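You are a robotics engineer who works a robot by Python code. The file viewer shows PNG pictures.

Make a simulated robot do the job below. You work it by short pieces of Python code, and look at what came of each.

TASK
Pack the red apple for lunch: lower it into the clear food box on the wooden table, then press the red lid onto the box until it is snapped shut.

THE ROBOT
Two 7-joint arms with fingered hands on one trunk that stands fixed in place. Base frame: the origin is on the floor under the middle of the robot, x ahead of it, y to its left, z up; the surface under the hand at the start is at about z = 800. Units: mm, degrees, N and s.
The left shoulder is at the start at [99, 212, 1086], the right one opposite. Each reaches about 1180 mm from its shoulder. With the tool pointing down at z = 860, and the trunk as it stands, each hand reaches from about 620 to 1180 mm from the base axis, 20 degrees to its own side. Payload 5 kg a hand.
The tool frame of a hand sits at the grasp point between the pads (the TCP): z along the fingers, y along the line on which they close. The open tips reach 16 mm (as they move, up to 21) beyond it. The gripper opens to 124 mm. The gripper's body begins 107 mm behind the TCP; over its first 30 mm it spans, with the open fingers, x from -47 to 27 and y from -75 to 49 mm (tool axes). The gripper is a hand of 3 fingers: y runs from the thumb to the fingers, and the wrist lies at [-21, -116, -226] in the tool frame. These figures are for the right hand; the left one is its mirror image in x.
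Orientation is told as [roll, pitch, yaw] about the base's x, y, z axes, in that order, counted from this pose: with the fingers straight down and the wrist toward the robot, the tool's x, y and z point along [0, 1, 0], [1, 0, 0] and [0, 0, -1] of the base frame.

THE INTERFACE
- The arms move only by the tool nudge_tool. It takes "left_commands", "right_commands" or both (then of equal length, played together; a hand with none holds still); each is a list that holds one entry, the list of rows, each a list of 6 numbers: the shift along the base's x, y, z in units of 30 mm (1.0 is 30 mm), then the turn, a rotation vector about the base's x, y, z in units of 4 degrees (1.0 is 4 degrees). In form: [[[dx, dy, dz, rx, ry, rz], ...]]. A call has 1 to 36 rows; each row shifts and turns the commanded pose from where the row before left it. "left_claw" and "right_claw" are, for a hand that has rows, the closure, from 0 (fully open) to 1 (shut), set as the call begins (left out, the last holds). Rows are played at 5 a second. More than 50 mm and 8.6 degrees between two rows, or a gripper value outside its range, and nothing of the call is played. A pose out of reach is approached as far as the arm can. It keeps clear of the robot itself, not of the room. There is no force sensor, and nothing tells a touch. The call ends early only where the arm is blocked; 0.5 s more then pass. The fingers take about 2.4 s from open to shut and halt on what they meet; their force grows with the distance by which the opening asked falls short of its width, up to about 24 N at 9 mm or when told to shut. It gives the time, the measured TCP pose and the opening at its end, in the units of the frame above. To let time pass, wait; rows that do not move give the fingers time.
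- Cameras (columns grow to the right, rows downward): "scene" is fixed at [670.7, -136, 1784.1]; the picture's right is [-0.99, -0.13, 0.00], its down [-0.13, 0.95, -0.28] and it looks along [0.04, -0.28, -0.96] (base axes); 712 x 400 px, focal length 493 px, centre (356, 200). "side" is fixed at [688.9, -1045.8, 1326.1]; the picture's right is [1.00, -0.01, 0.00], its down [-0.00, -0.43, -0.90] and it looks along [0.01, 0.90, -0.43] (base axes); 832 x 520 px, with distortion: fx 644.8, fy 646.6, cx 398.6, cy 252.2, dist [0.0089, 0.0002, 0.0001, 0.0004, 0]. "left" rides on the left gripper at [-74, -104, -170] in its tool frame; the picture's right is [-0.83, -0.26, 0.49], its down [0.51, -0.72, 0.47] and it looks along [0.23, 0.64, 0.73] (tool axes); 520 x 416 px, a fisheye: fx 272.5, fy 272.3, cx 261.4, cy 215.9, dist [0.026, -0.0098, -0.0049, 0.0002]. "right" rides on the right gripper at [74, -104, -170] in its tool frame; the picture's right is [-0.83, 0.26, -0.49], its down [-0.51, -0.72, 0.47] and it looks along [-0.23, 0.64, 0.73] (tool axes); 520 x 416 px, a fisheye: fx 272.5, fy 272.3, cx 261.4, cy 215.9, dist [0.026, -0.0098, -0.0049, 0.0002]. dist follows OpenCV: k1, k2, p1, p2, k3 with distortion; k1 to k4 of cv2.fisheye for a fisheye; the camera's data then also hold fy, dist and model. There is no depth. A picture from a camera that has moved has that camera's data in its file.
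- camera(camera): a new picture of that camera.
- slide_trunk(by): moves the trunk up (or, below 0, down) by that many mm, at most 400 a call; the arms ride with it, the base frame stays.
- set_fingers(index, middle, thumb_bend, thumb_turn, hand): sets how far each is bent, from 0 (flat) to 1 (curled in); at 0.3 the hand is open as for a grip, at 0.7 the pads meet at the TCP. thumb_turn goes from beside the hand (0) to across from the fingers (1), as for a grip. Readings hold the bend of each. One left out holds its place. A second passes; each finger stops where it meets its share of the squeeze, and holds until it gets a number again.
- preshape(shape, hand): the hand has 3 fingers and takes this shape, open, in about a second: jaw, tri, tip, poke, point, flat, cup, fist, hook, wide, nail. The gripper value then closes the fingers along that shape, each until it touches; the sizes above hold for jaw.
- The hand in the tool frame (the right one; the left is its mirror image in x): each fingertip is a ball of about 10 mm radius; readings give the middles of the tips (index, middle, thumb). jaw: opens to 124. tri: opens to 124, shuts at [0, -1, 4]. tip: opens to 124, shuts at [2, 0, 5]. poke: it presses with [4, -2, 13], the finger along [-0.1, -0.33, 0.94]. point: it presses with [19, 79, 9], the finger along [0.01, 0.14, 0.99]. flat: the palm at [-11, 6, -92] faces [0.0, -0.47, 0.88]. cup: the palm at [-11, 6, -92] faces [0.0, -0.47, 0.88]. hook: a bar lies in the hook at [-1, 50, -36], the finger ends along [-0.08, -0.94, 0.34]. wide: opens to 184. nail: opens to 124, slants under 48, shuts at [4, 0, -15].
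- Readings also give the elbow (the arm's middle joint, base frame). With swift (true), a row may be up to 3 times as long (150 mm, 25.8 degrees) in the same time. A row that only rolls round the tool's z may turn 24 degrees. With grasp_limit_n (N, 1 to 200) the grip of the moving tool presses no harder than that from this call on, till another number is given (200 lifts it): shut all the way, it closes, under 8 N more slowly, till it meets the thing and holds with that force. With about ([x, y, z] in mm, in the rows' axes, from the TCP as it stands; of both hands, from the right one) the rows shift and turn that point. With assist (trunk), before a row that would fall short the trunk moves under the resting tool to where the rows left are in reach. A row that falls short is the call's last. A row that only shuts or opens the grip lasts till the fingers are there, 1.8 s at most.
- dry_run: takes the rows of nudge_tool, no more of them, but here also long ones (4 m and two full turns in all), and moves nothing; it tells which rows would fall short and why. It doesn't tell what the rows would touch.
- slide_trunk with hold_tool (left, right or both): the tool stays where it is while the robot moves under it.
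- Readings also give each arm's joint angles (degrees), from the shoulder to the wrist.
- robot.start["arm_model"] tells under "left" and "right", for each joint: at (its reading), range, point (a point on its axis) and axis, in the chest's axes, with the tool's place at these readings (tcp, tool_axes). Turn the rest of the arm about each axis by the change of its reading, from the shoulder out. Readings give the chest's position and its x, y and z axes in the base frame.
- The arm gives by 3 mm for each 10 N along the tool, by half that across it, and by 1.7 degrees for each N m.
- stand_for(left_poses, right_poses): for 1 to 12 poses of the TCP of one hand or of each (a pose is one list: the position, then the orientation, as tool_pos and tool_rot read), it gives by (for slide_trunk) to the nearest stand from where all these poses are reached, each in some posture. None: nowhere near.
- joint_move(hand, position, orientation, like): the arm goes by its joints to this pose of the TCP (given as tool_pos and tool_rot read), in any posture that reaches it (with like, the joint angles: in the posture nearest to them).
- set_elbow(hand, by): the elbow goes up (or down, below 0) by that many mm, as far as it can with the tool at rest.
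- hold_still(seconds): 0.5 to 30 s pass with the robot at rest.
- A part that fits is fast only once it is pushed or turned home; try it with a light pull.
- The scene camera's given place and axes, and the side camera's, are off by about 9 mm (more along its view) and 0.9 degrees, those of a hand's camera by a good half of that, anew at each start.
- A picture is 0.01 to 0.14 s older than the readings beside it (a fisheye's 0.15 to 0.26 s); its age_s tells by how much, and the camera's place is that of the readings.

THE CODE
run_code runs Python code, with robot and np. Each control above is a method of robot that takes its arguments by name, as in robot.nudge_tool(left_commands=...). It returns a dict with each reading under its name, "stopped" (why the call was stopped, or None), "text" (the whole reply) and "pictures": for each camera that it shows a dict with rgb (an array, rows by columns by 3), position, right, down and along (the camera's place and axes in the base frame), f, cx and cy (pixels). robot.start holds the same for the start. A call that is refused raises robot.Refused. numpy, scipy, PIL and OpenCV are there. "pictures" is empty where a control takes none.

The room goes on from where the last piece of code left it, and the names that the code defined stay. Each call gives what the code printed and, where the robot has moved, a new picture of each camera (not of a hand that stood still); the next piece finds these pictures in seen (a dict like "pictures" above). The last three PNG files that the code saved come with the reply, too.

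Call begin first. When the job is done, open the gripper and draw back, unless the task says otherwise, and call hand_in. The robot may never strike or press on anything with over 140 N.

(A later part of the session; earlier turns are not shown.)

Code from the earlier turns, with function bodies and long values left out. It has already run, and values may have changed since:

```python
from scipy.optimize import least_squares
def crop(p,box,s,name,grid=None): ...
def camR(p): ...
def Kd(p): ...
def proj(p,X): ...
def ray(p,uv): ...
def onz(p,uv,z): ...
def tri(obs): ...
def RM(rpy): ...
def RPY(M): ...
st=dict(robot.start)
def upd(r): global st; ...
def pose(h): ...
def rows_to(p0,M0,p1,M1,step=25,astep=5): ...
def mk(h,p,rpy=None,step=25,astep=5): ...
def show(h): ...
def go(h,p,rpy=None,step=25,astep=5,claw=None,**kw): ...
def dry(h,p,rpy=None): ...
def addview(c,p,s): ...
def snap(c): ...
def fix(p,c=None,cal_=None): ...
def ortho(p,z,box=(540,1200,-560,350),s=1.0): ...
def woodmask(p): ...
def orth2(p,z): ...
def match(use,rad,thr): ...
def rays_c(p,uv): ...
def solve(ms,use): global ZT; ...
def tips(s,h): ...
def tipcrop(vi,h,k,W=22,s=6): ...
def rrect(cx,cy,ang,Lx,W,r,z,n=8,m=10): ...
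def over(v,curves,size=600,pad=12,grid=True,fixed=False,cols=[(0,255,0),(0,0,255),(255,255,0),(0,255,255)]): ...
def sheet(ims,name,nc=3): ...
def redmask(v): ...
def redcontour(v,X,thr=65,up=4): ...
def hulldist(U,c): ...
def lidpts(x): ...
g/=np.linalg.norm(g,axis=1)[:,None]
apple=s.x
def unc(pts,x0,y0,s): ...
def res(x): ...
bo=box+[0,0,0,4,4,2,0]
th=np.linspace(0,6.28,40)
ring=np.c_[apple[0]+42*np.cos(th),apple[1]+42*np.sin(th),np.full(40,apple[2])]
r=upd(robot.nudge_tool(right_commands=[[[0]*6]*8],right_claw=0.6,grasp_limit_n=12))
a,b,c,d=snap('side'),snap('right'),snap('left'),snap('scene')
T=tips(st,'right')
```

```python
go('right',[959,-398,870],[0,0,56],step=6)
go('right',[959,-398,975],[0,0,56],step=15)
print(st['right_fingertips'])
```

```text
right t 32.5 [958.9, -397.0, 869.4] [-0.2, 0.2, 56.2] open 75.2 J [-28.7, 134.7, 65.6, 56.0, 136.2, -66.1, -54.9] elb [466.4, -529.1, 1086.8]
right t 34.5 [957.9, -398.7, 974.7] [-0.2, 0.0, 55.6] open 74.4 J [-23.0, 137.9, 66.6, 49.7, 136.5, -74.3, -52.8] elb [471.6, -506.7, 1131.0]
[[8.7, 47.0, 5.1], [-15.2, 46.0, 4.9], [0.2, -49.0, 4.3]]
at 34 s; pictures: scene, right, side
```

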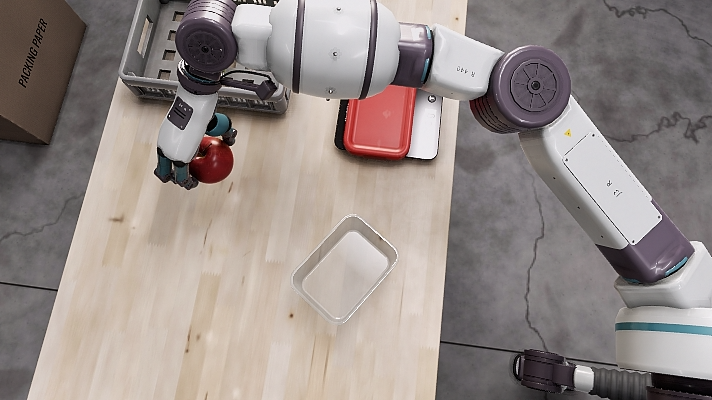

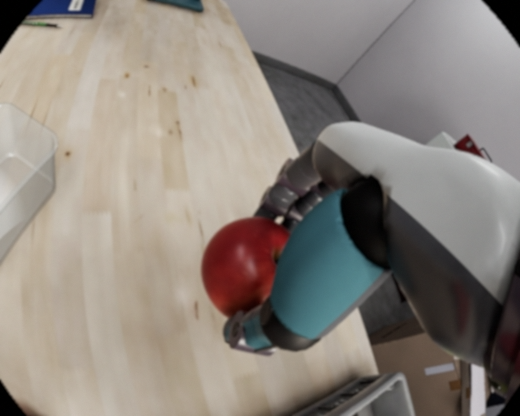

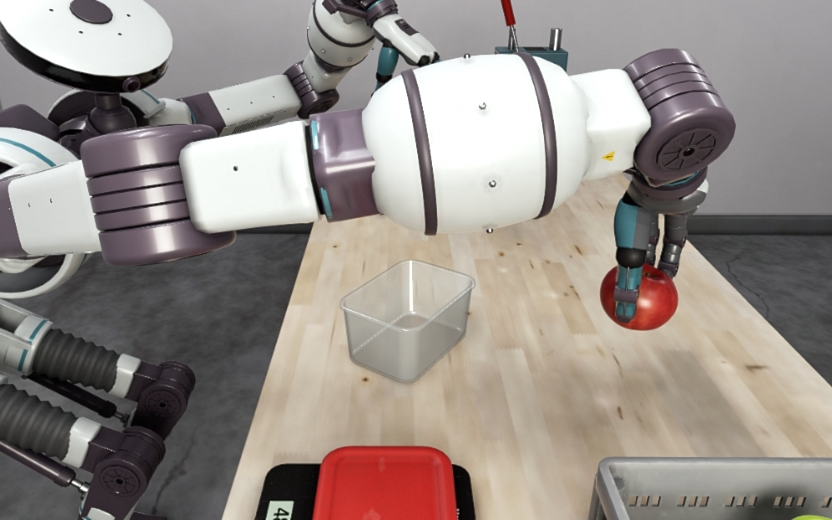

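```python
go('right',[695.5,-254.5,975],[0,0,56],step=18)
go('right',[695.5,-254.5,900],[0,0,56],step=10)
a,b,c,d=snap('side'),snap('right'),snap('left'),snap('scene')
T=tips(st,'right')
sheet([over(v,[rrect(*bo),T],600,30) for v in (a,b,c,d)],'a.png',2)
```

```text
right t 38.2 [695.1, -252.7, 974.4] [-0.3, -0.1, 55.9] open 49.8 J [-1.3, 115.9, 59.6, 110.3, 121.9, -59.8, -16.1] elb [298.5, -629.9, 1141.8]
right t 40.2 [695.8, -256.3, 900.3] [0.3, 0.4, 56.0] open 49.8 J [-5.0, 114.1, 56.0, 113.4, 118.1, -54.2, -17.0] elb [301.5, -634.0, 1118.6]
at 40 s; pictures: scene, right, side, a.png
```

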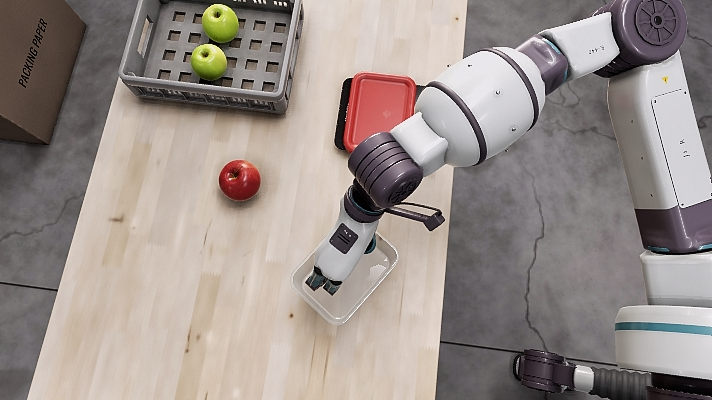

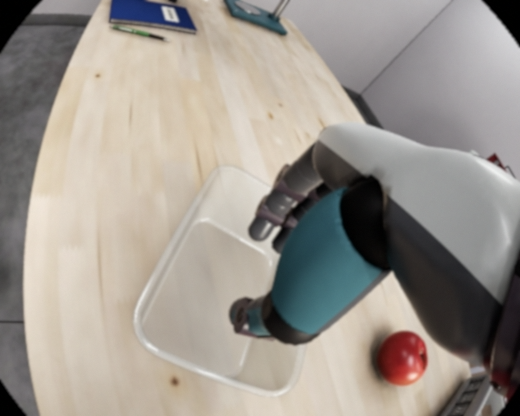

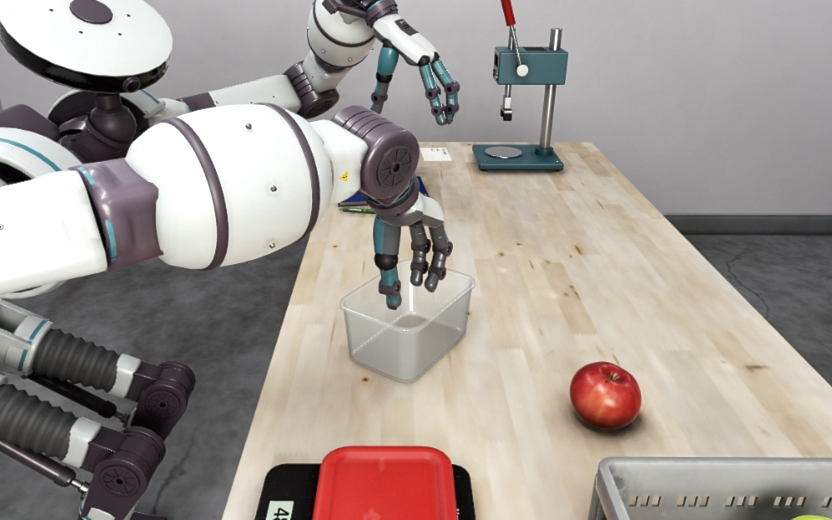

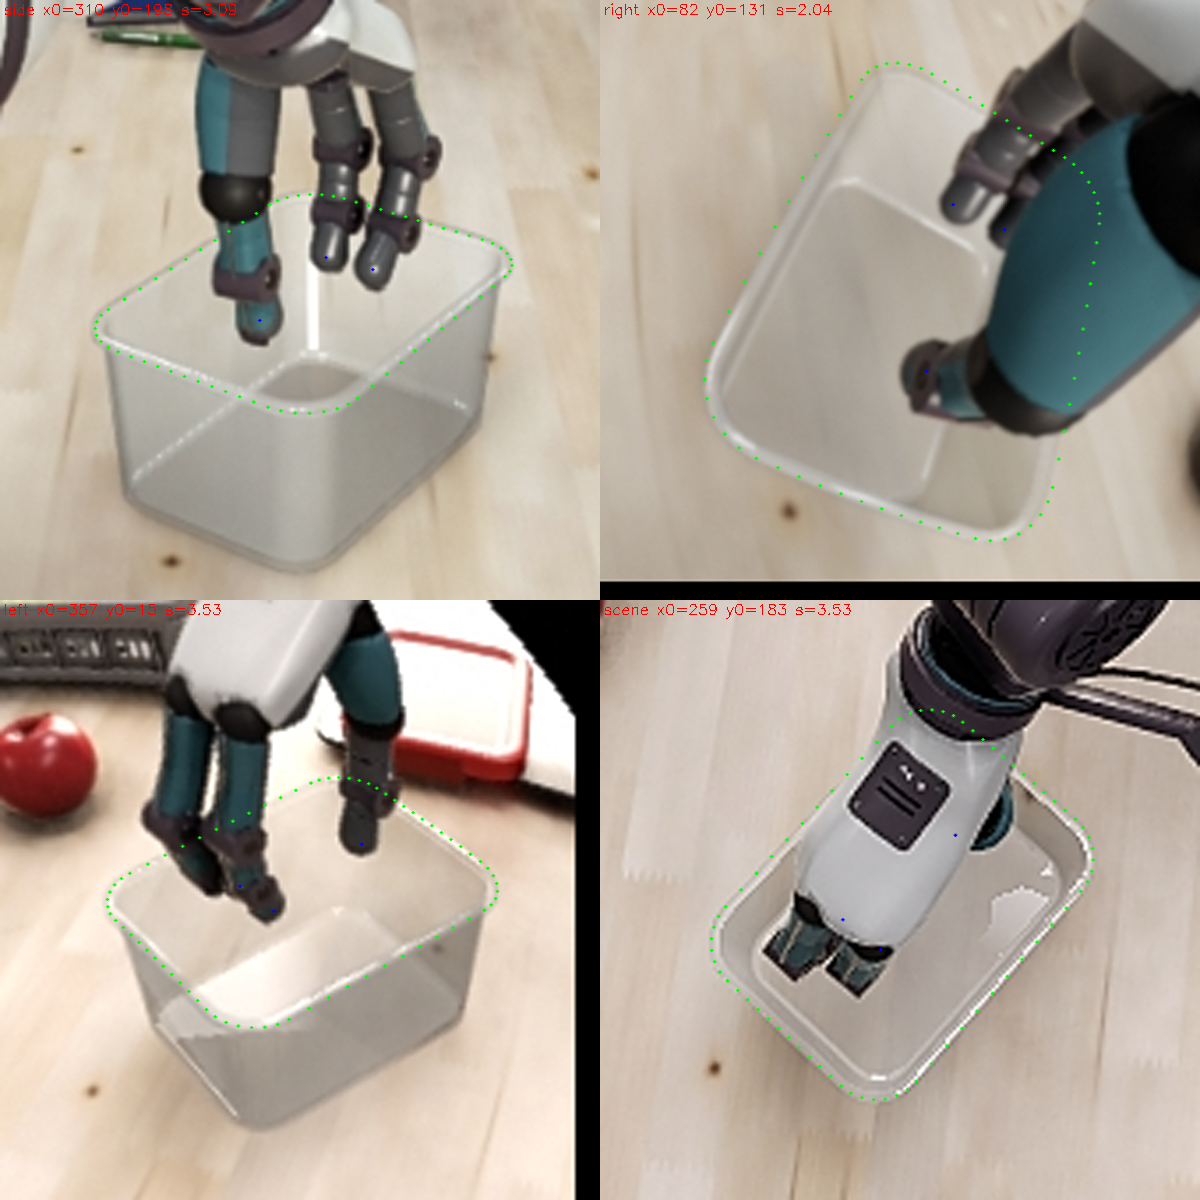

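```python
go('right',[695.5,-254.5,980],[0,0,56],step=15)
go('right',[800,-380,990],[0,0,56],step=20,claw=0.0)
upd(robot.hold_still(seconds=1))
vs=[snap('side'),snap('right'),snap('left'),snap('scene')]
def fitapple(vs,x0,thr=45):
    C=[redcontour(v,x0[:3],thr=thr) for v in vs]; F=[fix(v) for v in vs]
    def res(x):
        X=g*[x[3],x[3],x[4]]+x[:3]; return np.concatenate([hulldist(proj(f,X),c) for f,c in zip(F,C)])
    s=least_squares(res,x0,loss='cauchy',f_scale=.7); print('apple',s.x,np.median(abs(s.fun))); return s.x
apple=fitapple(vs,[935,-400,837,42,36])
ring=np.c_[apple[0]+42*np.cos(th),apple[1]+42*np.sin(th),np.full(40,apple[2])]
sheet([over(v,[ring],600,15) for v in vs],'a.png',2)
```

```text
right t 41.7 [697.1, -253.9, 980.4] [0.1, -0.3, 56.1] open 49.8 J [-0.3, 116.4, 58.8, 109.5, 123.3, -60.0, -17.0] elb [297.3, -626.9, 1146.5]
right t 44.0 [800.0, -379.2, 991.0] [0.1, -0.1, 56.1] open 119.0 J [-7.0, 119.6, 59.5, 85.5, 130.7, -68.0, -37.7] elb [332.6, -612.9, 1142.6]
Traceback (most recent call last):
  File "code17", line 11, in <module>
    apple=fitapple(vs,[935,-400,837,42,36])
  File "code17", line 7, in fitapple
    C=[redcontour(v,x0[:3],thr=thr) for v in vs]; F=[fix(v) for v in vs]
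       ~~~~~~~~~~^^^^^^^^^^^^^^^^^^
  File "code10", line 8, in redcontour
    c=max(cs,key=lambda c:cv2.pointPolygonTest(c,tuple(map(float,(uv+.5)*up)),True))
ValueError: max() iterable argument is empty
at 45 s; pictures: scene, right, side
```

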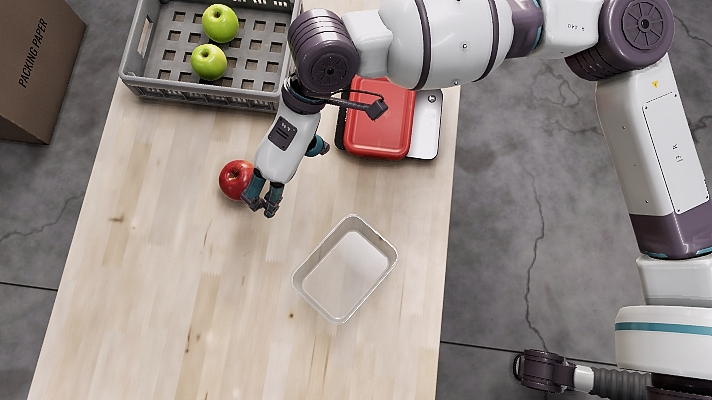

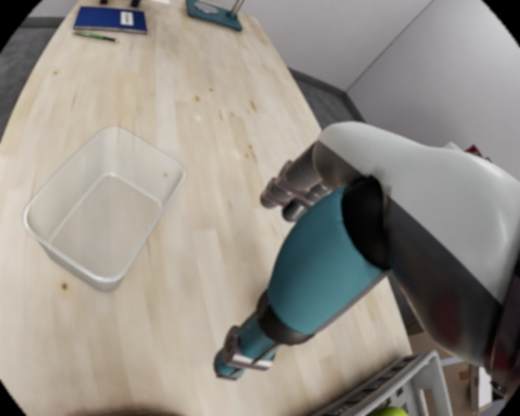

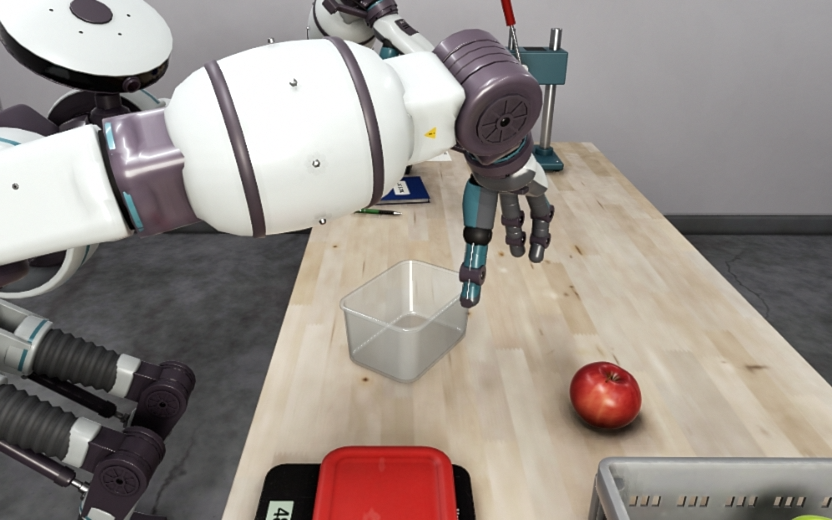

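```python
apple=fitapple([a,b,c,d],[935,-400,837,42,36])
ux=np.array([-np.sin(np.radians(56)),np.cos(np.radians(56)),0]); uy=np.array([np.cos(np.radians(56)),np.sin(np.radians(56)),0])
tgt=apple[:3]+2*ux
go('right',[tgt[0],tgt[1],920],[0,0,56],step=18)
vs=[snap('side'),snap('right'),snap('left'),snap('scene')]
apple=fitapple(vs+[a,b,c,d],apple)
ring=np.c_[apple[0]+42*np.cos(th),apple[1]+42*np.sin(th),np.full(40,apple[2])]
T=tips(st,'right')
sheet([over(v,[ring,T,T-[0,0,92]],600,15) for v in vs],'a.png',2)
```

```text
apple [ 935.43 -406.35  837.41   41.77   34.78] 0.3269739342889295
right t 47.2 [933.5, -404.6, 918.2] [0.2, -0.1, 56.1] open 119.0 J [-22.5, 132.6, 62.2, 59.5, 137.8, -68.1, -53.1] elb [443.7, -541.0, 1119.1]
apple [ 935.83 -406.54  837.08   41.57   34.1 ] 0.4442771907350789
at 47 s; pictures: scene, right, side, a.png
```

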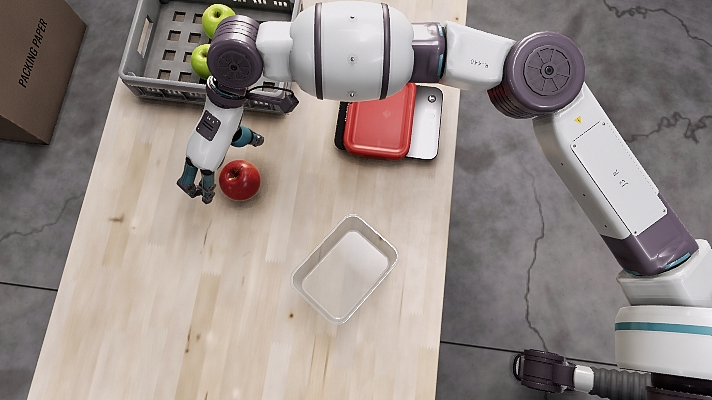

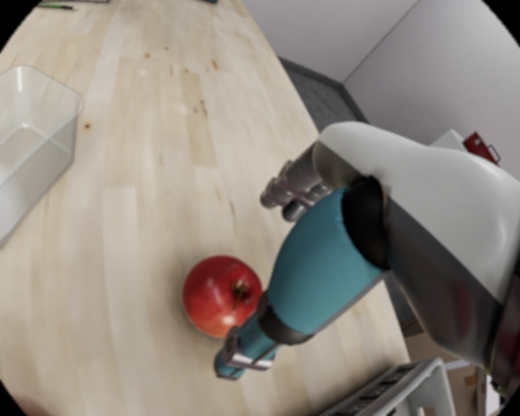

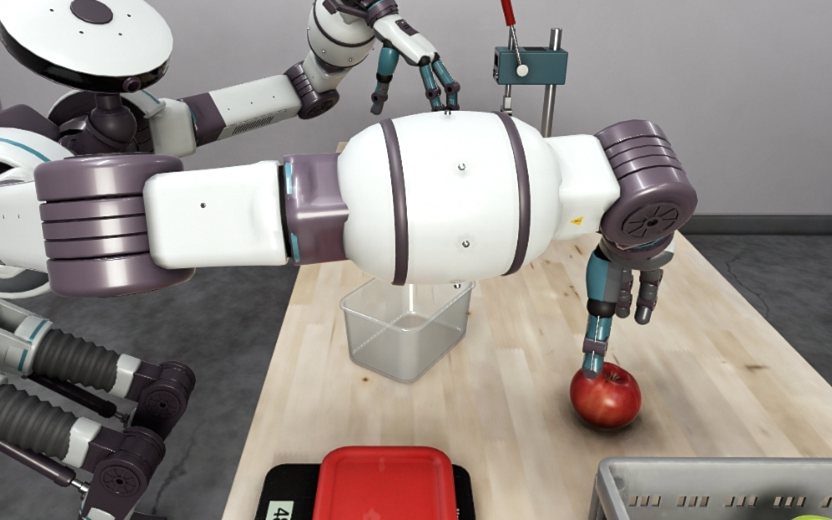

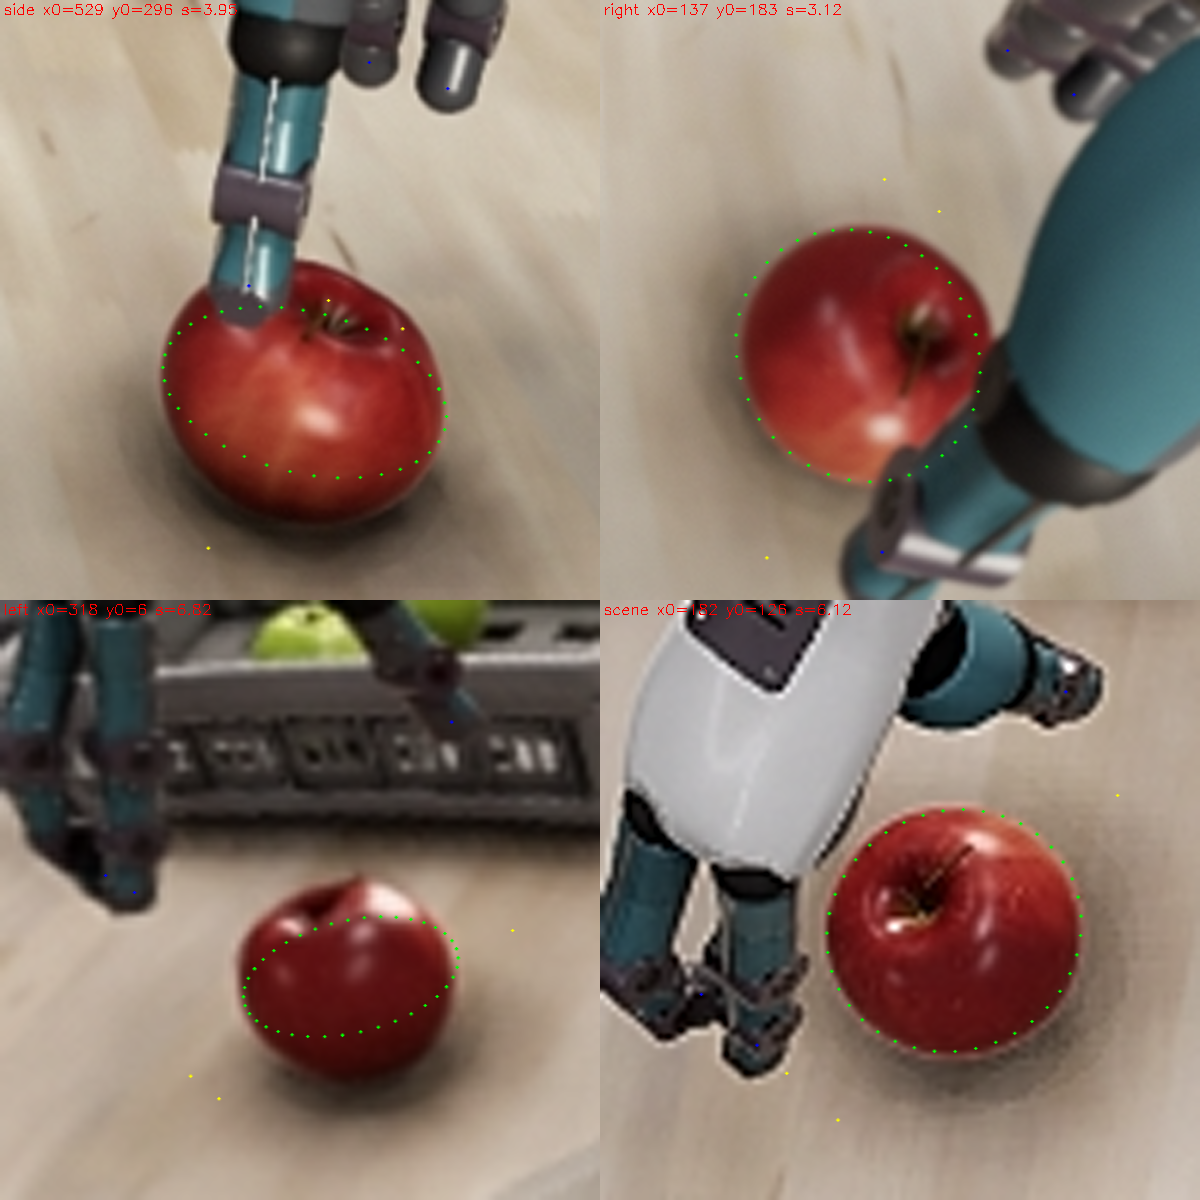

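```python
tgt=apple[:3]+1.5*ux
go('right',[tgt[0],tgt[1],850],[0,0,56],step=12)
go('right',[tgt[0],tgt[1],826],[0,0,56],step=6)
r=upd(robot.nudge_tool(right_commands=[[[0]*6]*8],right_claw=0.7,grasp_limit_n=22)); show('right'); print(st['right_fingertips'],st['right_bend'])
upd(robot.hold_still(seconds=1)); show('right')
vs=[snap('side'),snap('right'),snap('left'),snap('scene')]
T=tips(st,'right')
sheet([over(v,[ring,T],600,30) for v in vs],'a.png',2)
```

```text
right t 48.7 [935.6, -407.9, 852.2] [0.0, 0.0, 56.1] open 119.0 J [-26.8, 131.2, 61.9, 61.9, 137.4, -63.0, -54.9] elb [446.5, -550.6, 1092.5]
right t 50.0 [931.7, -405.7, 824.8] [0.0, 0.0, 56.1] open 119.0 J [-28.3, 130.5, 61.8, 63.3, 137.1, -60.9, -55.4] elb [446.7, -553.7, 1081.4]
right t 53.6 [932.0, -405.8, 825.2] [0.0, 0.0, 56.1] open 68.5 J [-28.3, 130.5, 61.8, 63.2, 137.2, -61.0, -55.5] elb [446.7, -553.7, 1081.4]
[[9.4, 45.7, 4.9], [-16.0, 45.3, 5.0], [-0.1, -43.6, 2.7]] [0.47, 0.47, 0.49, 1.0]
right t 54.6 [932.0, -405.8, 825.2] [0.0, 0.0, 56.1] open 68.5 J [-28.3, 130.5, 61.8, 63.2, 137.2, -61.0, -55.5] elb [446.7, -553.7, 1081.4]
at 55 s; pictures: scene, right, side, a.png
```

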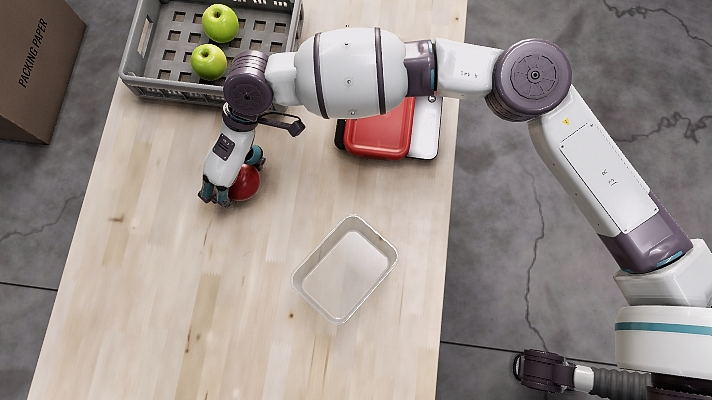

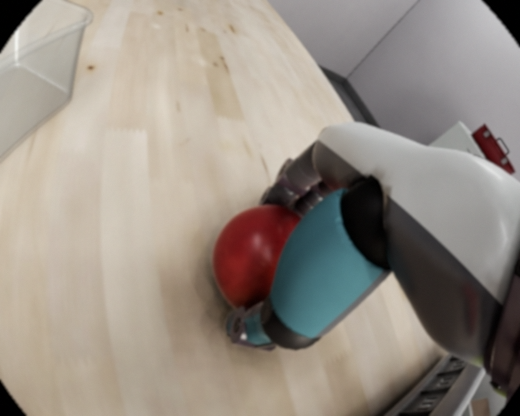

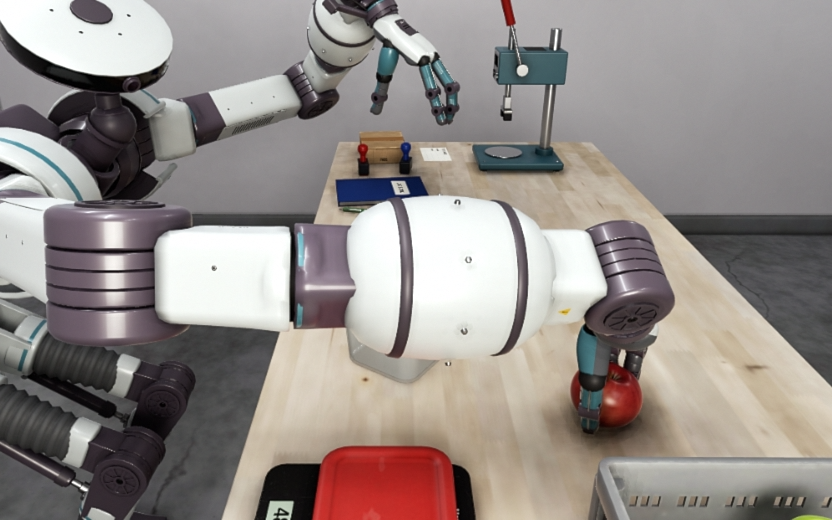

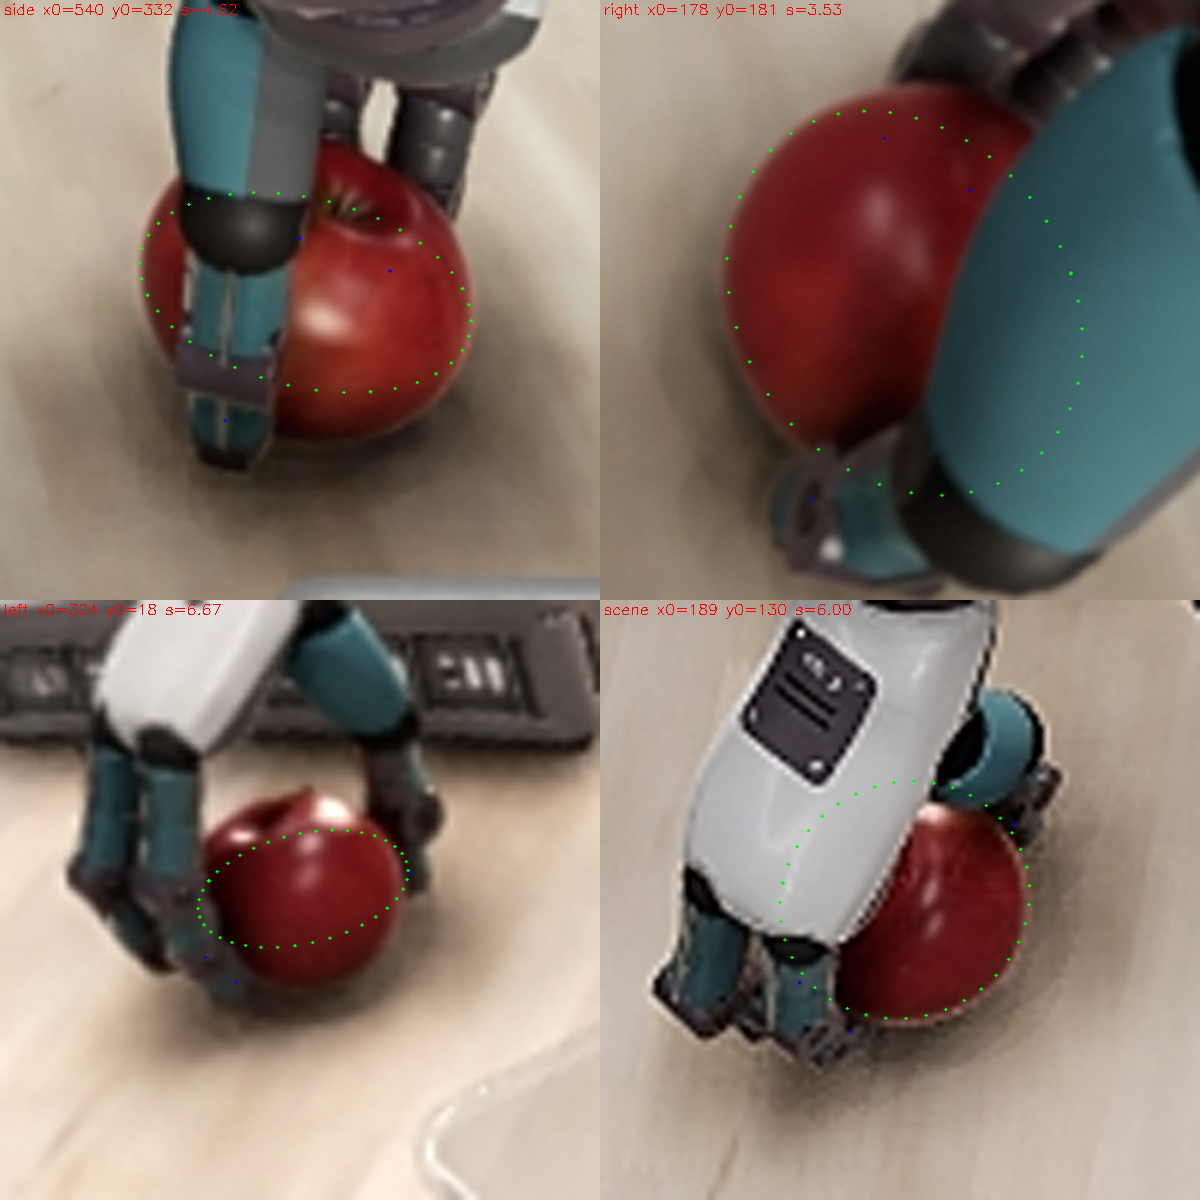

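```python
def rel(h,d,n,rv=(0,0,0),claw=None,ease=False,**kw):
    w=np.ones(n)
    if ease: w=np.sin(np.pi*(np.arange(n)+.5)/n)
    w=w/w.sum()
    rows=[list(map(float,np.r_[np.array(d,float)*k/30,np.array(rv,float)*k/4])) for k in w]
    a={h+'_commands':[rows]}
    if claw is not None: a[h+'_claw']=claw
    r=upd(robot.nudge_tool(**a,**kw)); show(h); return r
def applepix():
    v=snap('right'); m=(redmask(v)>45); m[:150]=0; m[360:]=0; m[:,:170]=0; m[:,330:]=0
    y,x=np.nonzero(m); print('apple in hand',len(x),x.mean().round(2),y.mean().round(2),st['right_opening'],st['right_fingertips']); return v
applepix()
rel('right',[0,0,12],4); applepix()
upd(robot.hold_still(seconds=4)); applepix()
rel('right',[-50,25,0],6,ease=True); applepix()
rel('right',[-30,10,0],2); applepix()
upd(robot.hold_still(seconds=4)); applepix();
```

```text
apple in hand 5200 250.56 249.6 68.5 [[9.4, 45.7, 4.9], [-16.0, 45.3, 5.0], [-0.1, -43.6, 2.7]]
right t 56.0 [933.1, -404.9, 838.3] [0.0, 0.0, 55.6] open 68.5 J [-27.4, 130.6, 61.7, 63.2, 136.9, -61.5, -54.4] elb [443.3, -552.0, 1085.4]
apple in hand 5283 250.33 250.09 68.5 [[9.4, 45.7, 4.9], [-16.0, 45.3, 5.0], [-0.1, -43.6, 2.7]]
apple in hand 5231 250.23 250.0 68.9 [[7.9, 46.2, 5.5], [-16.0, 45.3, 5.0], [-0.4, -43.8, 3.5]]
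right t 61.4 [883.2, -379.8, 836.9] [-0.1, 0.0, 55.4] open 68.8 J [-22.7, 125.0, 59.2, 77.1, 132.5, -56.8, -47.3] elb [404.8, -586.9, 1092.7]
apple in hand 5136 250.23 249.85 68.8 [[7.9, 46.2, 5.5], [-15.2, 44.8, 4.7], [-0.4, -43.8, 3.5]]
right t 62.3 [852.1, -370.5, 835.2] [-0.1, 0.0, 55.4] open 68.8 J [-20.1, 121.9, 57.8, 83.7, 130.0, -55.1, -43.8] elb [377.9, -601.8, 1095.4]
apple in hand 5108 250.22 249.93 68.8 [[7.9, 46.2, 5.5], [-15.2, 44.8, 4.7], [-0.4, -43.8, 3.5]]
apple in hand 5145 249.99 249.59 68.8 [[8.8, 45.7, 5.2], [-15.2, 44.8, 4.7], [1.3, -43.8, 4.2]]
at 66 s; pictures: scene, right, side
```

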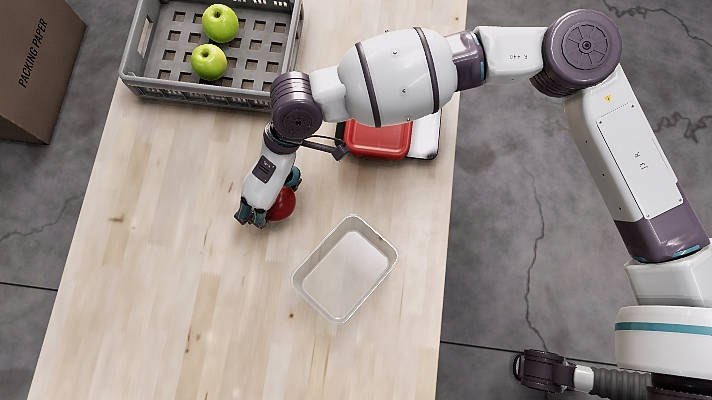

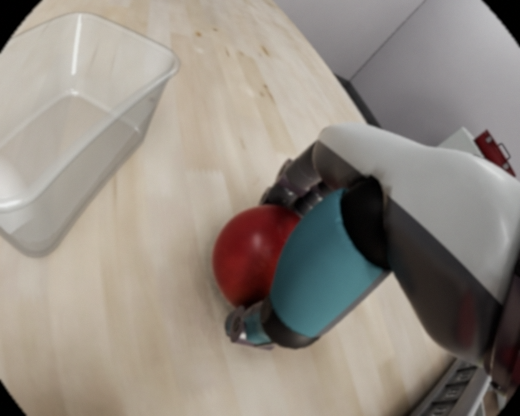

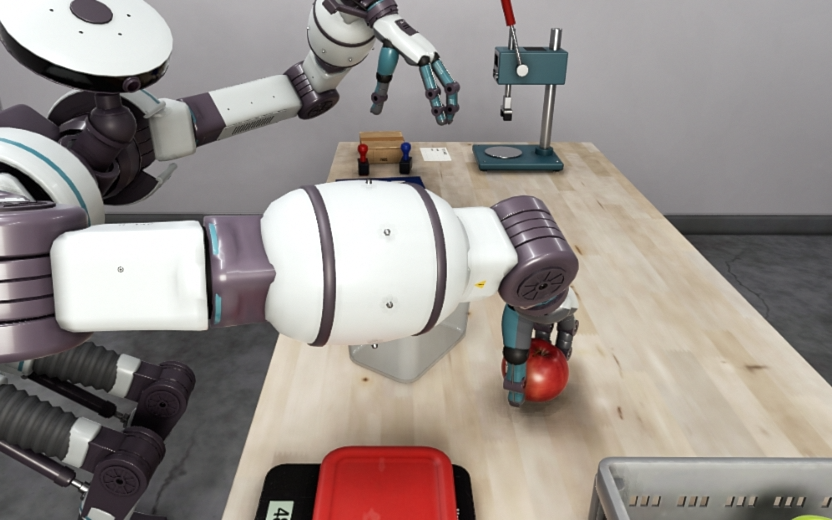

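```python
rel('right',[0,0,98],14,ease=True); applepix()
p,_=pose('right')
assert st['right_opening']>62
rel('right',[696.0-p[0],-254.5-p[1],0],24,ease=True); applepix()
vs=[snap('side'),snap('right'),snap('left'),snap('scene')]
T=tips(st,'right')
sheet([over(v,[rrect(*bo),T],600,30) for v in vs],'a.png',2)
```

```text
right t 70.1 [853.6, -370.2, 934.4] [0.0, 0.0, 55.6] open 68.7 J [-14.1, 124.1, 59.5, 79.8, 131.9, -63.1, -41.6] elb [377.3, -591.6, 1131.7]
apple in hand 5157 250.31 249.78 68.7 [[8.8, 45.7, 5.2], [-15.2, 44.8, 4.7], [-0.4, -43.4, 4.0]]
right t 75.0 [694.8, -253.9, 933.6] [0.0, 0.0, 55.6] open 68.9 J [-2.4, 114.9, 56.3, 112.5, 119.7, -56.0, -16.2] elb [298.5, -632.7, 1133.1]
apple in hand 5134 250.84 249.83 68.9 [[8.0, 45.9, 5.7], [-16.3, 44.4, 4.9], [0.8, -44.0, 4.3]]
at 75 s; pictures: scene, right, side, a.png
```

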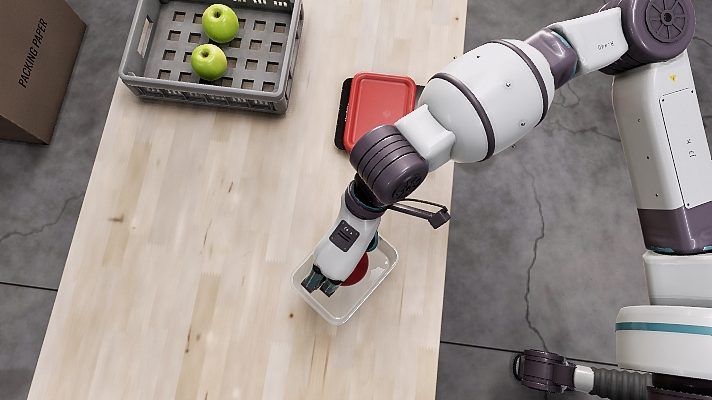

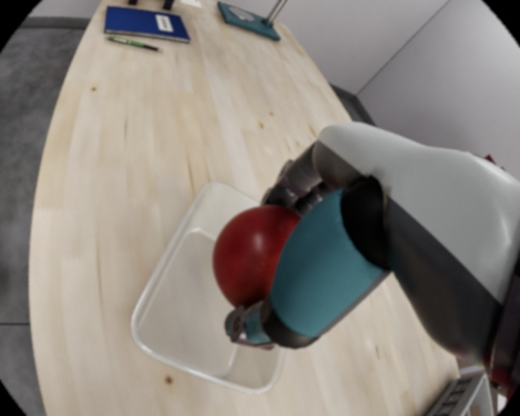

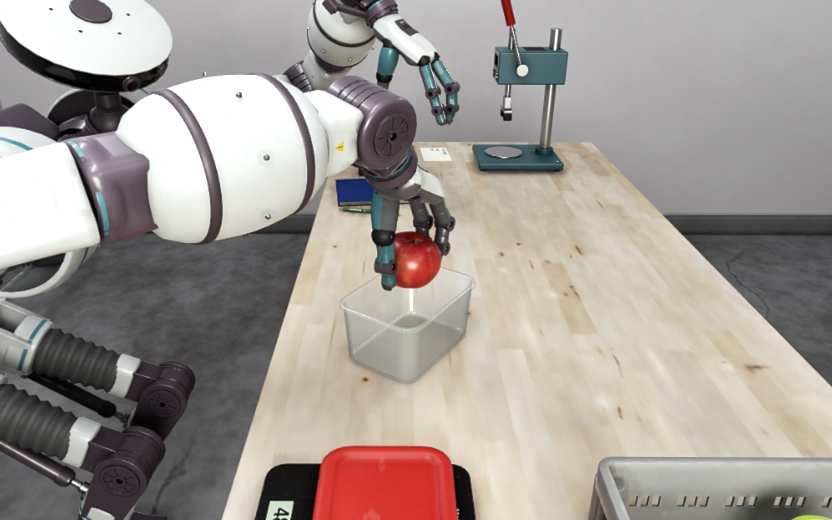

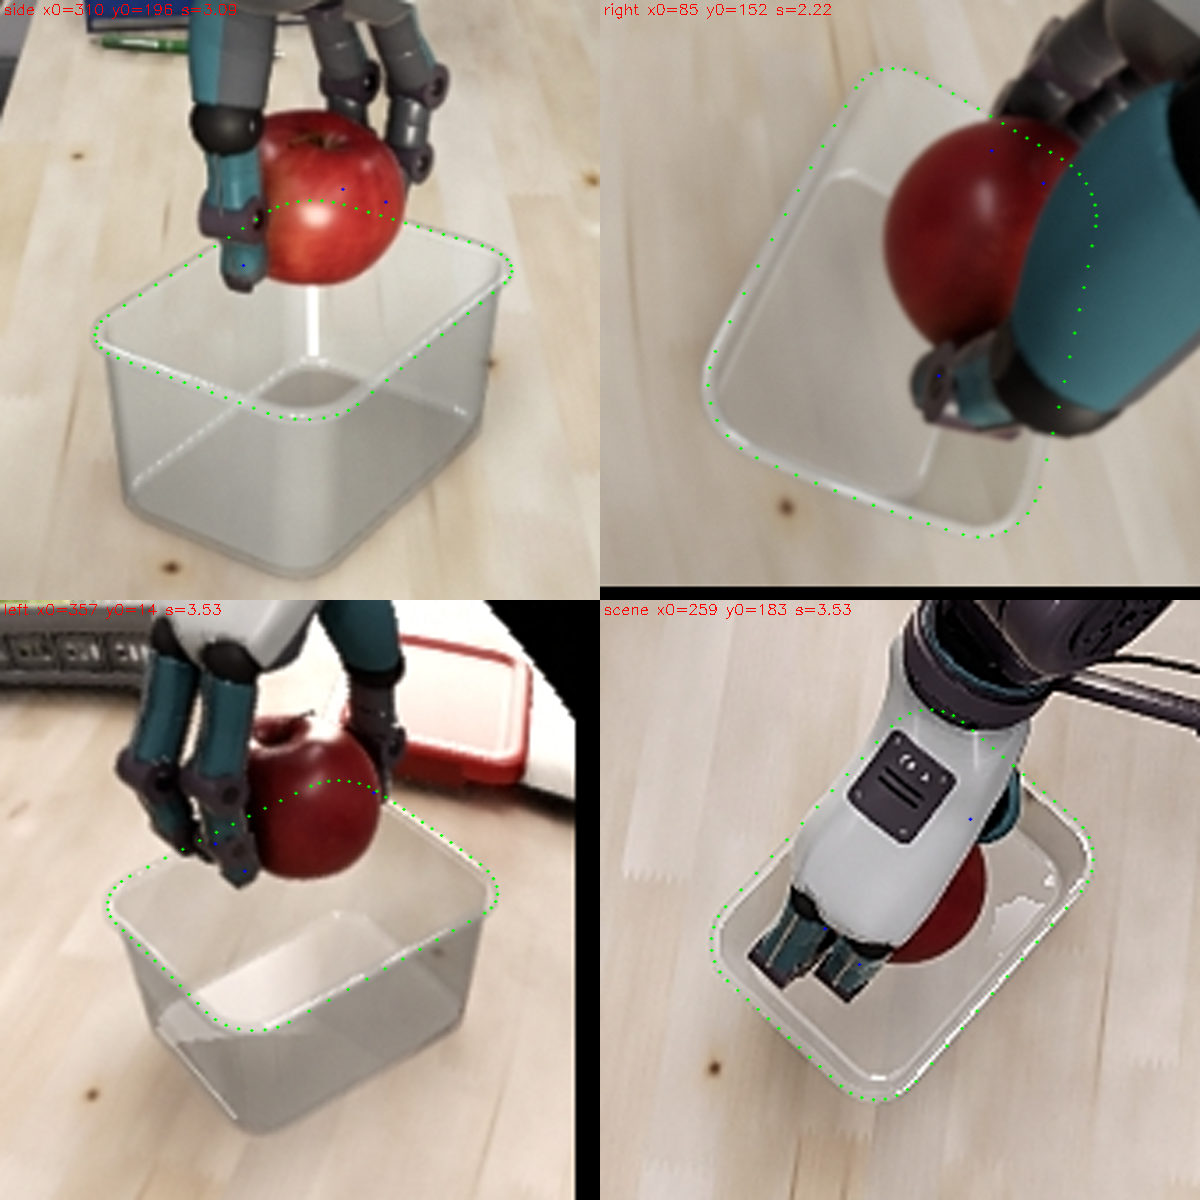

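```python
p,_=pose('right')
rel('right',[1.0,0,850-p[2]],14,ease=True); applepix()
p,_=pose('right')
rel('right',[695.8-p[0],-254.5-p[1],827.5-p[2]],8,ease=True); applepix()
vs=[snap('side'),snap('right'),snap('left'),snap('scene')]
T=tips(st,'right')
sheet([over(v,[rrect(*bo),T],600,40) for v in vs],'a.png',2)
```

```text
right t 78.1 [697.7, -255.3, 849.6] [0.0, 0.0, 55.6] open 68.9 J [-7.0, 113.8, 52.1, 115.5, 114.5, -48.5, -16.6] elb [301.5, -641.2, 1109.4]
apple in hand 5083 250.75 250.17 68.9 [[8.0, 45.9, 5.7], [-16.3, 44.4, 4.9], [-0.1, -44.4, 3.4]]
right t 79.9 [693.8, -253.2, 828.9] [0.0, 0.0, 55.6] open 68.9 J [-8.1, 113.6, 50.9, 116.5, 112.8, -46.5, -16.2] elb [305.0, -637.2, 1104.5]
apple in hand 5028 251.26 249.86 68.9 [[8.0, 45.9, 5.7], [-16.3, 44.4, 4.9], [-0.1, -44.4, 3.4]]
at 80 s; pictures: scene, right, side, a.png
```

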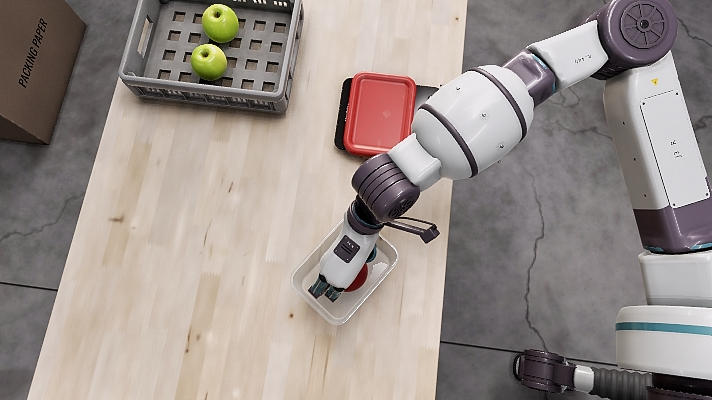

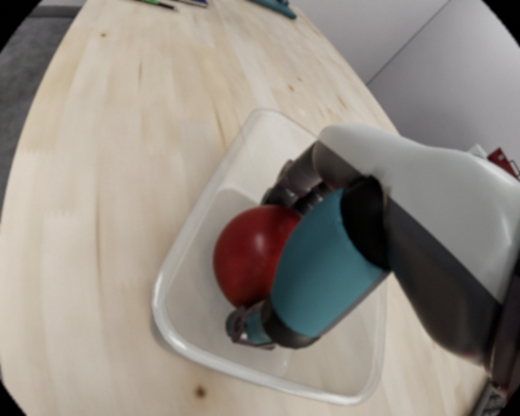

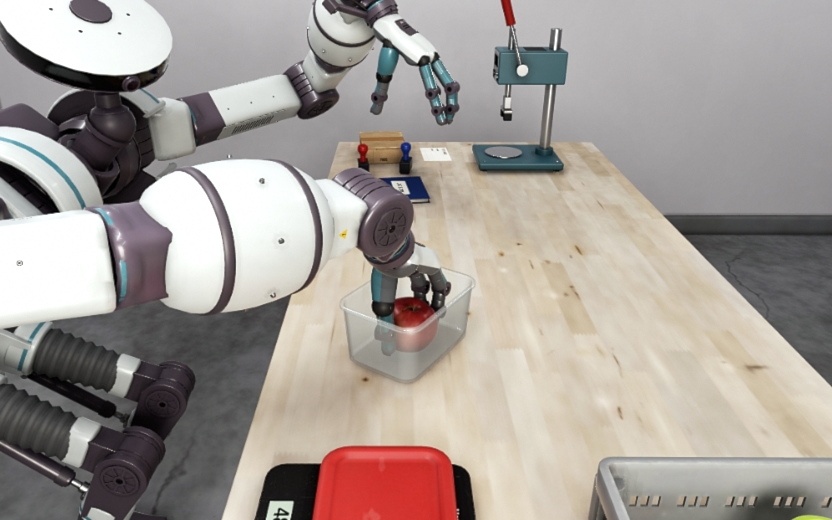

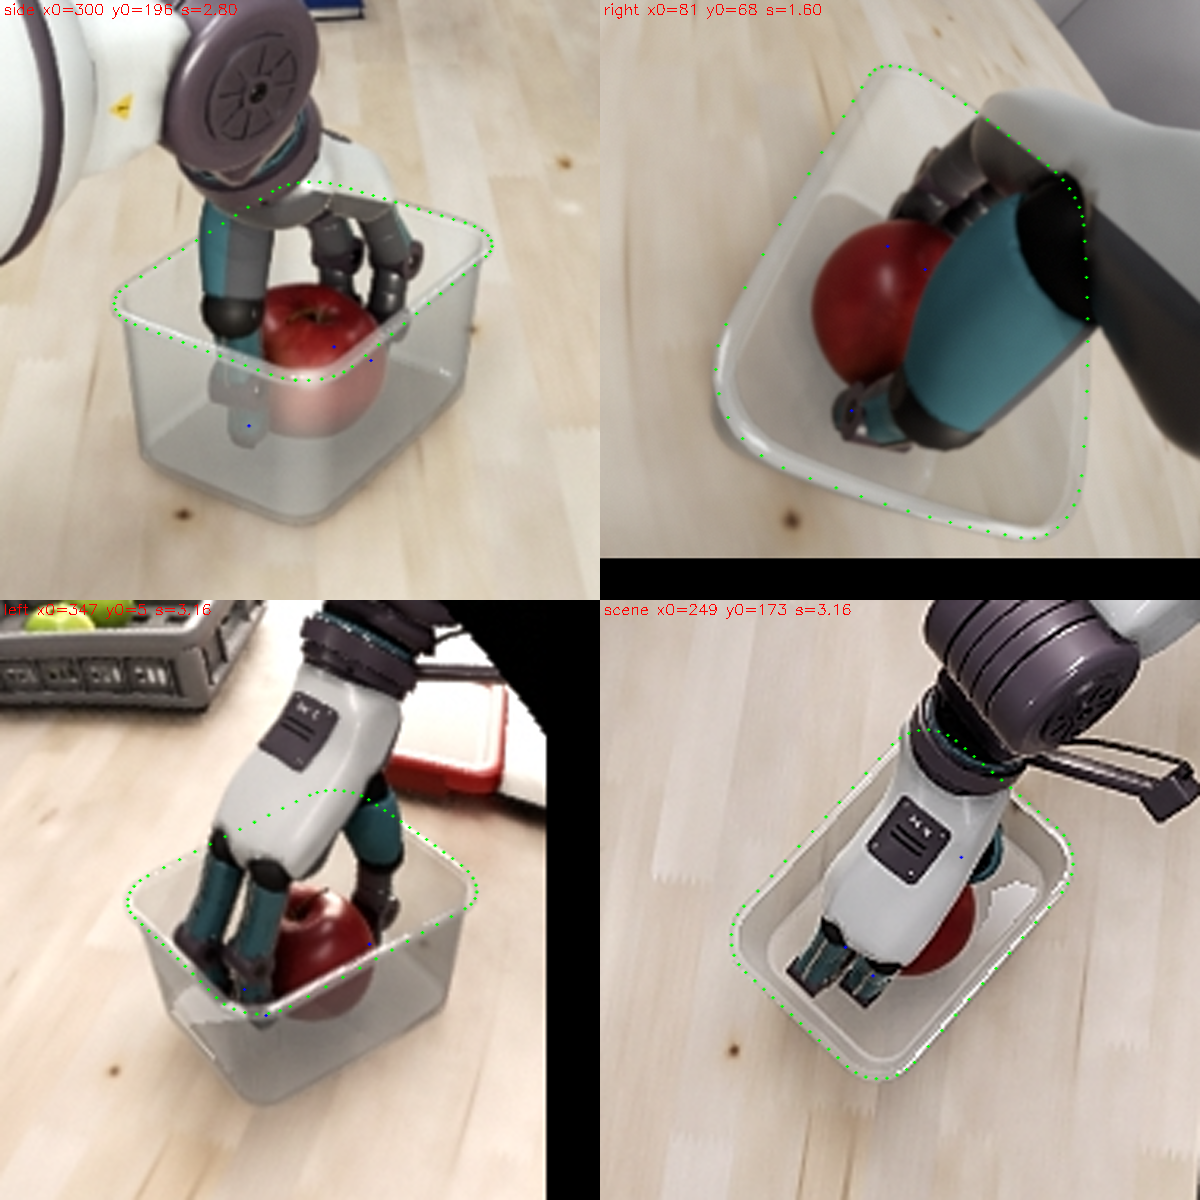

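```python
rel('right',[0,-0.5,-3],3); applepix()
rel('right',[0,0,0],5,claw=0.38); applepix()
rel('right',[0,0,0],5,claw=0.28); applepix()
vs=[snap('side'),snap('right'),snap('left'),snap('scene')]
T=tips(st,'right')
sheet([over(v,[rrect(*bo),T],600,40) for v in vs],'a.png',2)
```

```text
right t 80.8 [694.1, -253.3, 826.9] [-0.1, 0.0, 55.6] open 68.9 J [-8.2, 113.4, 50.8, 116.4, 112.8, -46.4, -16.4] elb [303.8, -641.2, 1102.2]
apple in hand 5004 251.35 249.87 68.9 [[8.0, 45.9, 5.7], [-16.3, 44.4, 4.9], [-0.1, -44.4, 3.4]]
right t 82.4 [694.4, -254.5, 827.3] [0.0, 0.0, 55.6] open 78.1 J [-8.3, 113.4, 50.8, 116.4, 112.7, -46.3, -16.4] elb [303.8, -641.2, 1102.2]
apple in hand 4841 251.77 249.21 78.1 [[7.6, 47.6, 5.3], [-15.8, 49.3, 5.1], [-0.5, -48.6, 3.3]]
right t 83.8 [694.4, -254.5, 827.4] [0.0, 0.0, 55.6] open 90.3 J [-8.2, 113.4, 50.8, 116.4, 112.7, -46.3, -16.4] elb [303.8, -641.2, 1102.2]
apple in hand 4997 251.87 249.66 90.3 [[7.5, 54.3, 5.3], [-15.9, 54.0, 4.5], [0.8, -55.9, 3.8]]
at 84 s; pictures: scene, right, side, a.png
```

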